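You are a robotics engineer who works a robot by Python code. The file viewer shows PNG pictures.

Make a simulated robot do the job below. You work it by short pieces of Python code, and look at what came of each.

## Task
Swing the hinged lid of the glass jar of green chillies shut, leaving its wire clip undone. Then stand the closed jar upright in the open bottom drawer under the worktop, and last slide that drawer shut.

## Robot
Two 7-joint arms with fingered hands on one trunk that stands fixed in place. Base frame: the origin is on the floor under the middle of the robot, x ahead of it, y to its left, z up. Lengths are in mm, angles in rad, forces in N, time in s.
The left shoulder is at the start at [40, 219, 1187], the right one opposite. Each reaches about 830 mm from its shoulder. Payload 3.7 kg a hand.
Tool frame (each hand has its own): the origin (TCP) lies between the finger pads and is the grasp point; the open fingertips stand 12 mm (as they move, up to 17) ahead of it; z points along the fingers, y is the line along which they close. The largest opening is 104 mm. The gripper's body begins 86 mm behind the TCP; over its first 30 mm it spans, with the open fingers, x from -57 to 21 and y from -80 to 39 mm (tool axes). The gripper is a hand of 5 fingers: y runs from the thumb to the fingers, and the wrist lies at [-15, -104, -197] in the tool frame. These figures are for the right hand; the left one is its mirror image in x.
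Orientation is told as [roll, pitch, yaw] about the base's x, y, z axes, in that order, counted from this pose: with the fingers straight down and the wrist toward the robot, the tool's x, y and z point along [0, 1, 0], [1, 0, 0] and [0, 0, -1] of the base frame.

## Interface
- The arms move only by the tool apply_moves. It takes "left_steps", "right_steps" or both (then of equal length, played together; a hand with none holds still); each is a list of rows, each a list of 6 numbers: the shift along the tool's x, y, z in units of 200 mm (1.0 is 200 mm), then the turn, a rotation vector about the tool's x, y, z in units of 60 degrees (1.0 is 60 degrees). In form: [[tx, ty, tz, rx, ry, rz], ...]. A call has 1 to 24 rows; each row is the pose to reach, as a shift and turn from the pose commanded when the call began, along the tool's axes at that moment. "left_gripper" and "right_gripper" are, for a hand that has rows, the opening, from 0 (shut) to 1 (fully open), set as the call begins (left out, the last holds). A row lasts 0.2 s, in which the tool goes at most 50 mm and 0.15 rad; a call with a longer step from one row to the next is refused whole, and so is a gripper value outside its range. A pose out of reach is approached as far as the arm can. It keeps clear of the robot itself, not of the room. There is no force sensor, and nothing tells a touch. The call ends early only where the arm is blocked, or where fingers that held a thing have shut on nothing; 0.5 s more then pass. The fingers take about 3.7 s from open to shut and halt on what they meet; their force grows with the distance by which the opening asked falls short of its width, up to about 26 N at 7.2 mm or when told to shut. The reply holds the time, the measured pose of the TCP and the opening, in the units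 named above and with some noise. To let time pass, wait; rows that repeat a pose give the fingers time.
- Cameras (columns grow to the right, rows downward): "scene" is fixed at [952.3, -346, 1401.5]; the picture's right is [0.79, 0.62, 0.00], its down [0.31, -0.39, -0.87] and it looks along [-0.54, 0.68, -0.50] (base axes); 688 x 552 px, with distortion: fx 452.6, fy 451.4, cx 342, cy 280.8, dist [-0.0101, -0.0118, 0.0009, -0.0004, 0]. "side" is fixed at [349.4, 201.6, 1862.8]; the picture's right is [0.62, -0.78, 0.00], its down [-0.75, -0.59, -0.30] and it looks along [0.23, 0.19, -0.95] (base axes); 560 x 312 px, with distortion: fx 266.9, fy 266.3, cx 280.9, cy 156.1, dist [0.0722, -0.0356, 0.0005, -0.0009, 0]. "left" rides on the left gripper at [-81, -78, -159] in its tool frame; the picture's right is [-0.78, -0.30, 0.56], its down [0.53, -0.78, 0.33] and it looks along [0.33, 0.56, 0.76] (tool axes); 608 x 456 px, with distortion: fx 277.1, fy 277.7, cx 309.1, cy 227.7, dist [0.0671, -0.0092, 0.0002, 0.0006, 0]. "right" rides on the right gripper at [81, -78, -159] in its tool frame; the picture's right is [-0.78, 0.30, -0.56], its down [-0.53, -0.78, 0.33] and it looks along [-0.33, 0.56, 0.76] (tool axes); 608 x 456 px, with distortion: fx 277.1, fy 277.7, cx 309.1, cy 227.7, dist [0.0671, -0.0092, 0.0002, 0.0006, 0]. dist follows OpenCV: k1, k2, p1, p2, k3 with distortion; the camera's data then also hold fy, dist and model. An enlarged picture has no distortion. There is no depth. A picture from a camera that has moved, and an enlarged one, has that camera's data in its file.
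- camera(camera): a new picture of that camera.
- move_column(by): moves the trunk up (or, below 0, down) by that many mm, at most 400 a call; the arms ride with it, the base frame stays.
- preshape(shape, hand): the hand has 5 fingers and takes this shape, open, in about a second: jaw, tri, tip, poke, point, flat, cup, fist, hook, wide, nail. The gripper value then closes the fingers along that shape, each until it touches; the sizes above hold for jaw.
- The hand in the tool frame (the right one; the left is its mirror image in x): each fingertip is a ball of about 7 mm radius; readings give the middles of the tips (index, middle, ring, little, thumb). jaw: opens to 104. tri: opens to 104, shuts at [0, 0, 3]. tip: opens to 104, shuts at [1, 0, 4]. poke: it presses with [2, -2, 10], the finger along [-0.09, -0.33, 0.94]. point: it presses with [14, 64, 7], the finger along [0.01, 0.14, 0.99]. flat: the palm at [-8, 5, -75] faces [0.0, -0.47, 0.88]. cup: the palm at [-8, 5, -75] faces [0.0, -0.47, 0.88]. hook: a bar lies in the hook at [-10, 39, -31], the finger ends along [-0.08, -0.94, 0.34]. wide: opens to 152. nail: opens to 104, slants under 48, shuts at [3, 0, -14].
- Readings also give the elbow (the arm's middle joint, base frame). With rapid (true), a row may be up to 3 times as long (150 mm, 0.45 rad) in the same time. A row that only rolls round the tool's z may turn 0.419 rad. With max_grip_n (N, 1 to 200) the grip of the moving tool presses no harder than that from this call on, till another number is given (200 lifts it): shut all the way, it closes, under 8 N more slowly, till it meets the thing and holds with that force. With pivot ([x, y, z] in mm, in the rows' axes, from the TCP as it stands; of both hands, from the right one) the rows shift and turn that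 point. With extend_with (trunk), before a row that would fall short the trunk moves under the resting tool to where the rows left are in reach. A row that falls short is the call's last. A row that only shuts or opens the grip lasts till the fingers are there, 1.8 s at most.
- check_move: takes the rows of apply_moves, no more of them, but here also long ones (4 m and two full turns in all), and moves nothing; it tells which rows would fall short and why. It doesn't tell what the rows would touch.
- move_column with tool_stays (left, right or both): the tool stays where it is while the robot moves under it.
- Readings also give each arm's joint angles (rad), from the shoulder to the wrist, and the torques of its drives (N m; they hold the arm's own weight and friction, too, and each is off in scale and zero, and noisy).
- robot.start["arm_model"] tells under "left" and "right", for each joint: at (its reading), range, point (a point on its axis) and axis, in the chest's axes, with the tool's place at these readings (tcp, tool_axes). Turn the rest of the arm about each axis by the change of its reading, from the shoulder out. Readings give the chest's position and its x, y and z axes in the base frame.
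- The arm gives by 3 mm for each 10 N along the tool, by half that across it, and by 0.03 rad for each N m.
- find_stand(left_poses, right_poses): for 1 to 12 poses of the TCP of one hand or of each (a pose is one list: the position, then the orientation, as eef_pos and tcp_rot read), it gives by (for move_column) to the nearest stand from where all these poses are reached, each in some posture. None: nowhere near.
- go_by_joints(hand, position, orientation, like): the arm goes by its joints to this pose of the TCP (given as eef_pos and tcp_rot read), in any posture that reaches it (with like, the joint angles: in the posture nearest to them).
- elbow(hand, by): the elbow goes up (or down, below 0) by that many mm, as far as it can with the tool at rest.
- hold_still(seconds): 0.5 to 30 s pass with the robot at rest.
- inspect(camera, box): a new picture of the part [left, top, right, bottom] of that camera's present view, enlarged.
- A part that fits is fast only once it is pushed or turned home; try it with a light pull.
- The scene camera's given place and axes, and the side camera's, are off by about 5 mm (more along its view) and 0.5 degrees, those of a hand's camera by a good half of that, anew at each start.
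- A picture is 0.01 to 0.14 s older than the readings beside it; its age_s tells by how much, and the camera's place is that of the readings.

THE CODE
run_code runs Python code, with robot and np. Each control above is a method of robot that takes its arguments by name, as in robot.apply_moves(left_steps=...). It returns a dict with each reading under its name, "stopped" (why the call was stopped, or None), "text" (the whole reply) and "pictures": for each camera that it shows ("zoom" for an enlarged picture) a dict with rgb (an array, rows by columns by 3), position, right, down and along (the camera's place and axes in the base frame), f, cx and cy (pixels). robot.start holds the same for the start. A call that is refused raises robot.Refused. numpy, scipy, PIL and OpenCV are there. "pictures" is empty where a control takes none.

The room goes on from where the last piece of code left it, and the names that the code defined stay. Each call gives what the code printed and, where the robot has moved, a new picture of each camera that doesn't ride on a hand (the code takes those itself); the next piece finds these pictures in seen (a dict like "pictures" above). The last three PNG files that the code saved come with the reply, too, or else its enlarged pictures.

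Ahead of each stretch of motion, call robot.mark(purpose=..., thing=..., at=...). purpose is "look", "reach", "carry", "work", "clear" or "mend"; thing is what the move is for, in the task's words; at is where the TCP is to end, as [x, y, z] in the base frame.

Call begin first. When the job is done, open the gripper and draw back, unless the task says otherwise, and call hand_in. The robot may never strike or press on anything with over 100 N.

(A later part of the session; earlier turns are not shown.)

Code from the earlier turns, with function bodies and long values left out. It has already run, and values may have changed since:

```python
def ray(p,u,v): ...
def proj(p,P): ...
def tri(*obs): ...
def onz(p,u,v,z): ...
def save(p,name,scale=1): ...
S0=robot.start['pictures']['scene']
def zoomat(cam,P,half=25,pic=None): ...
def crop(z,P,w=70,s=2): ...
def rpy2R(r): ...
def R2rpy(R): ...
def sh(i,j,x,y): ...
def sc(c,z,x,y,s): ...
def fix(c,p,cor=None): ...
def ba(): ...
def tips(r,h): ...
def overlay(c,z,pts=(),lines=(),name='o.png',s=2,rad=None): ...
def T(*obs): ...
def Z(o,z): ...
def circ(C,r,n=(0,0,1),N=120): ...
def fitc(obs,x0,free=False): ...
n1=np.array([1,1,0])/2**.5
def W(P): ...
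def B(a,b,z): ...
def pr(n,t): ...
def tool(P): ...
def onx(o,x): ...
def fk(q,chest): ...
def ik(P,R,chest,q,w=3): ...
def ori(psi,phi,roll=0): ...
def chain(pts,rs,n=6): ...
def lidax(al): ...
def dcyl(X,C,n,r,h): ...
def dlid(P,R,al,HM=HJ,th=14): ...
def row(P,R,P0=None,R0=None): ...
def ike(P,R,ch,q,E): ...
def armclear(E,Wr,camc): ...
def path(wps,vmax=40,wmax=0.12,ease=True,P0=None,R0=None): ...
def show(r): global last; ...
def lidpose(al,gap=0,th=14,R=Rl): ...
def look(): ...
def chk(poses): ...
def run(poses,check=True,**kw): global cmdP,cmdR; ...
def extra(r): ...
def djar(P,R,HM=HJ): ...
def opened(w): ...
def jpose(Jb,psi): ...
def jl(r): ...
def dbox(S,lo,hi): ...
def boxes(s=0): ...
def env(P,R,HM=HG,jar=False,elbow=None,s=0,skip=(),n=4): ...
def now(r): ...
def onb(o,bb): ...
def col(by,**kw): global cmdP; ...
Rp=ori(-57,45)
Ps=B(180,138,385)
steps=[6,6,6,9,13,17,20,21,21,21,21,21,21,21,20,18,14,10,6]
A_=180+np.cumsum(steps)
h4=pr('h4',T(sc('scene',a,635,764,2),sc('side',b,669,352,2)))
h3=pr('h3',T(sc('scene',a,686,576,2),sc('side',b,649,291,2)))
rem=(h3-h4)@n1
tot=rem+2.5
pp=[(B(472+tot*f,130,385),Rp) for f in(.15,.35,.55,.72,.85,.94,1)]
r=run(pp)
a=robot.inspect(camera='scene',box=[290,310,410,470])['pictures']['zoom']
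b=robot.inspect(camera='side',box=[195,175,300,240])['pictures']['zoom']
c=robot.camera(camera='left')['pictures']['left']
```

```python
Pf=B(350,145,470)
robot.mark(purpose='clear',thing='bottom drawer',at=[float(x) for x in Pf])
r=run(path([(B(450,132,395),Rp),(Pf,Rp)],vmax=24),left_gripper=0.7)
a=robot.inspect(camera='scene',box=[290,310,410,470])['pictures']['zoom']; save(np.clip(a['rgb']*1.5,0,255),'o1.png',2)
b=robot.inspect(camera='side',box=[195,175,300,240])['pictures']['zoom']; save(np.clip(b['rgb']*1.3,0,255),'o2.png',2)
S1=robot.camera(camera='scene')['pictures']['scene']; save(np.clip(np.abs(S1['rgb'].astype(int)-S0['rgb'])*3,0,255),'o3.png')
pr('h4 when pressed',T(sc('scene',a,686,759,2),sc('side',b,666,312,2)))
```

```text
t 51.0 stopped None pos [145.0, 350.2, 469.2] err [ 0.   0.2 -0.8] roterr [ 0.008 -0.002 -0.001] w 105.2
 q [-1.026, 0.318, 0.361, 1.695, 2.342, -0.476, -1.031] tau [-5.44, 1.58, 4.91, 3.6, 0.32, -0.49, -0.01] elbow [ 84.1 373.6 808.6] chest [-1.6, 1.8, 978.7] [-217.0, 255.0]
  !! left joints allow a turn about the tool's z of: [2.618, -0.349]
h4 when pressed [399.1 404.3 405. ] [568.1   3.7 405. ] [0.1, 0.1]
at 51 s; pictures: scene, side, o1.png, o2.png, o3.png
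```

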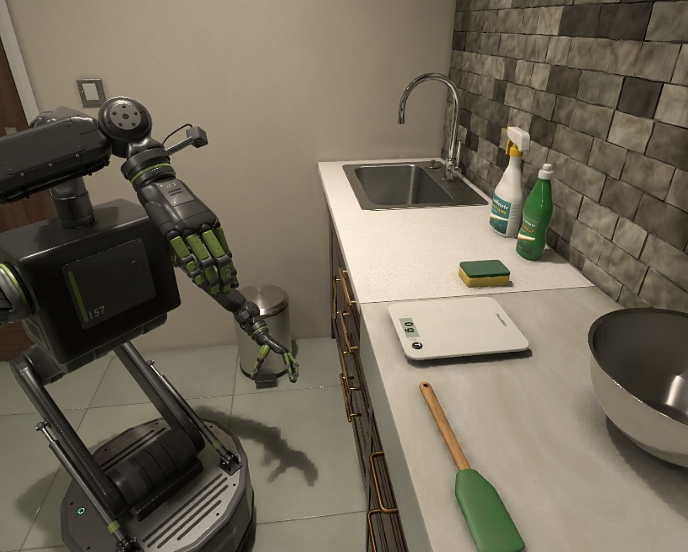

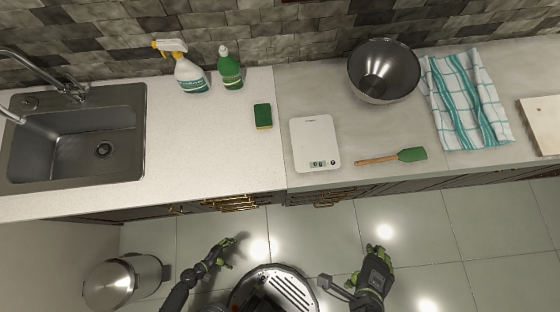

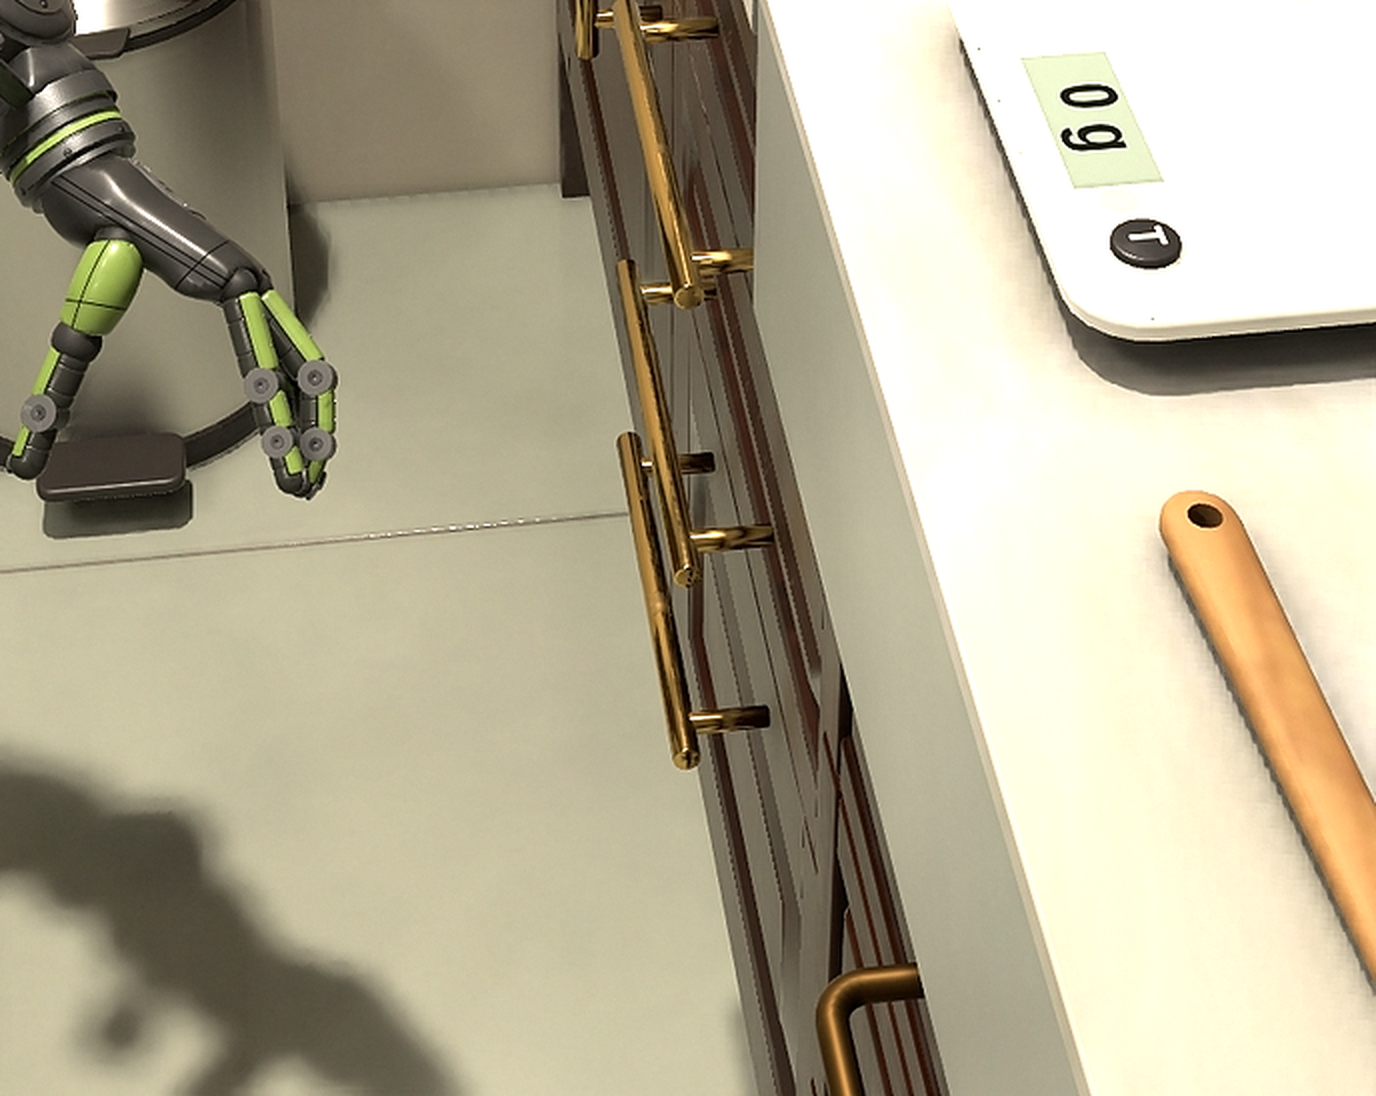

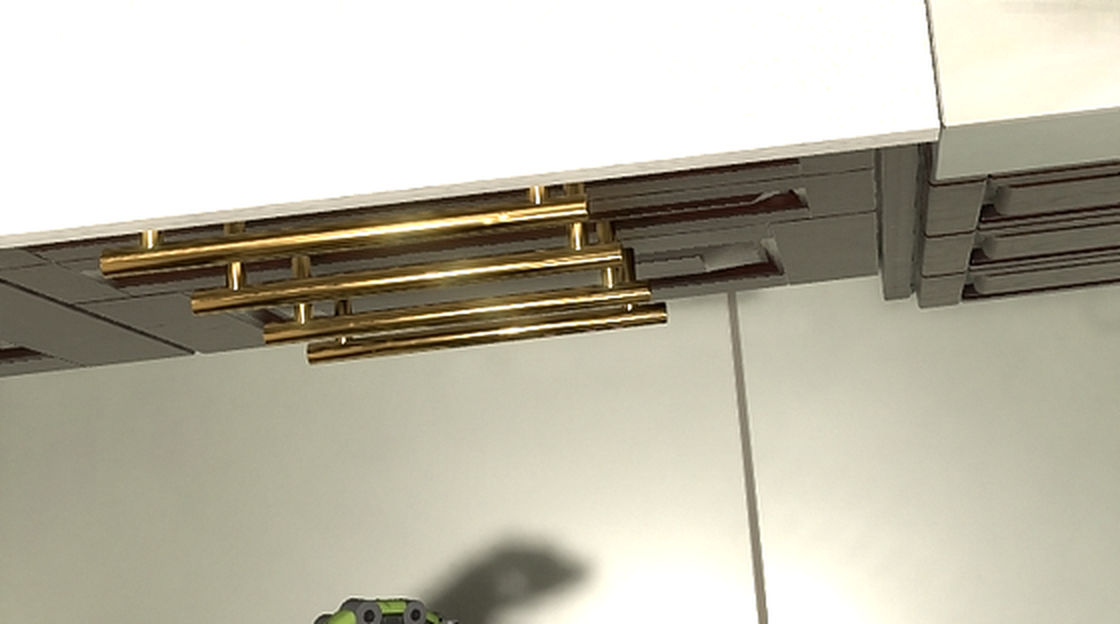

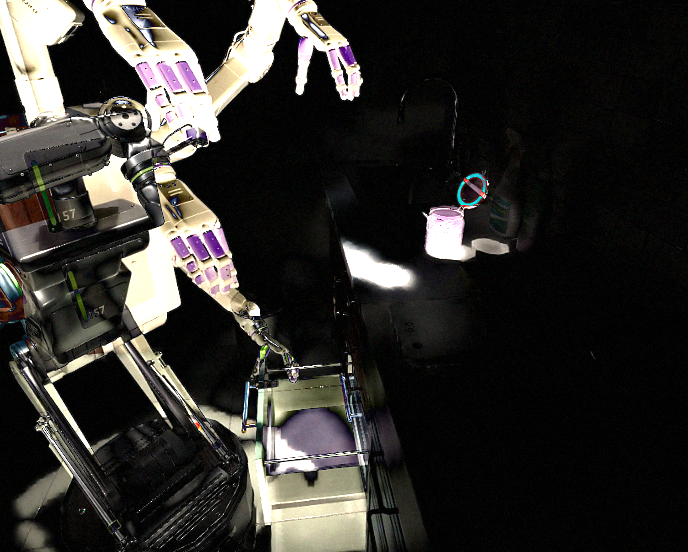

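Request:
hand_in()

```text
Handed in.
```

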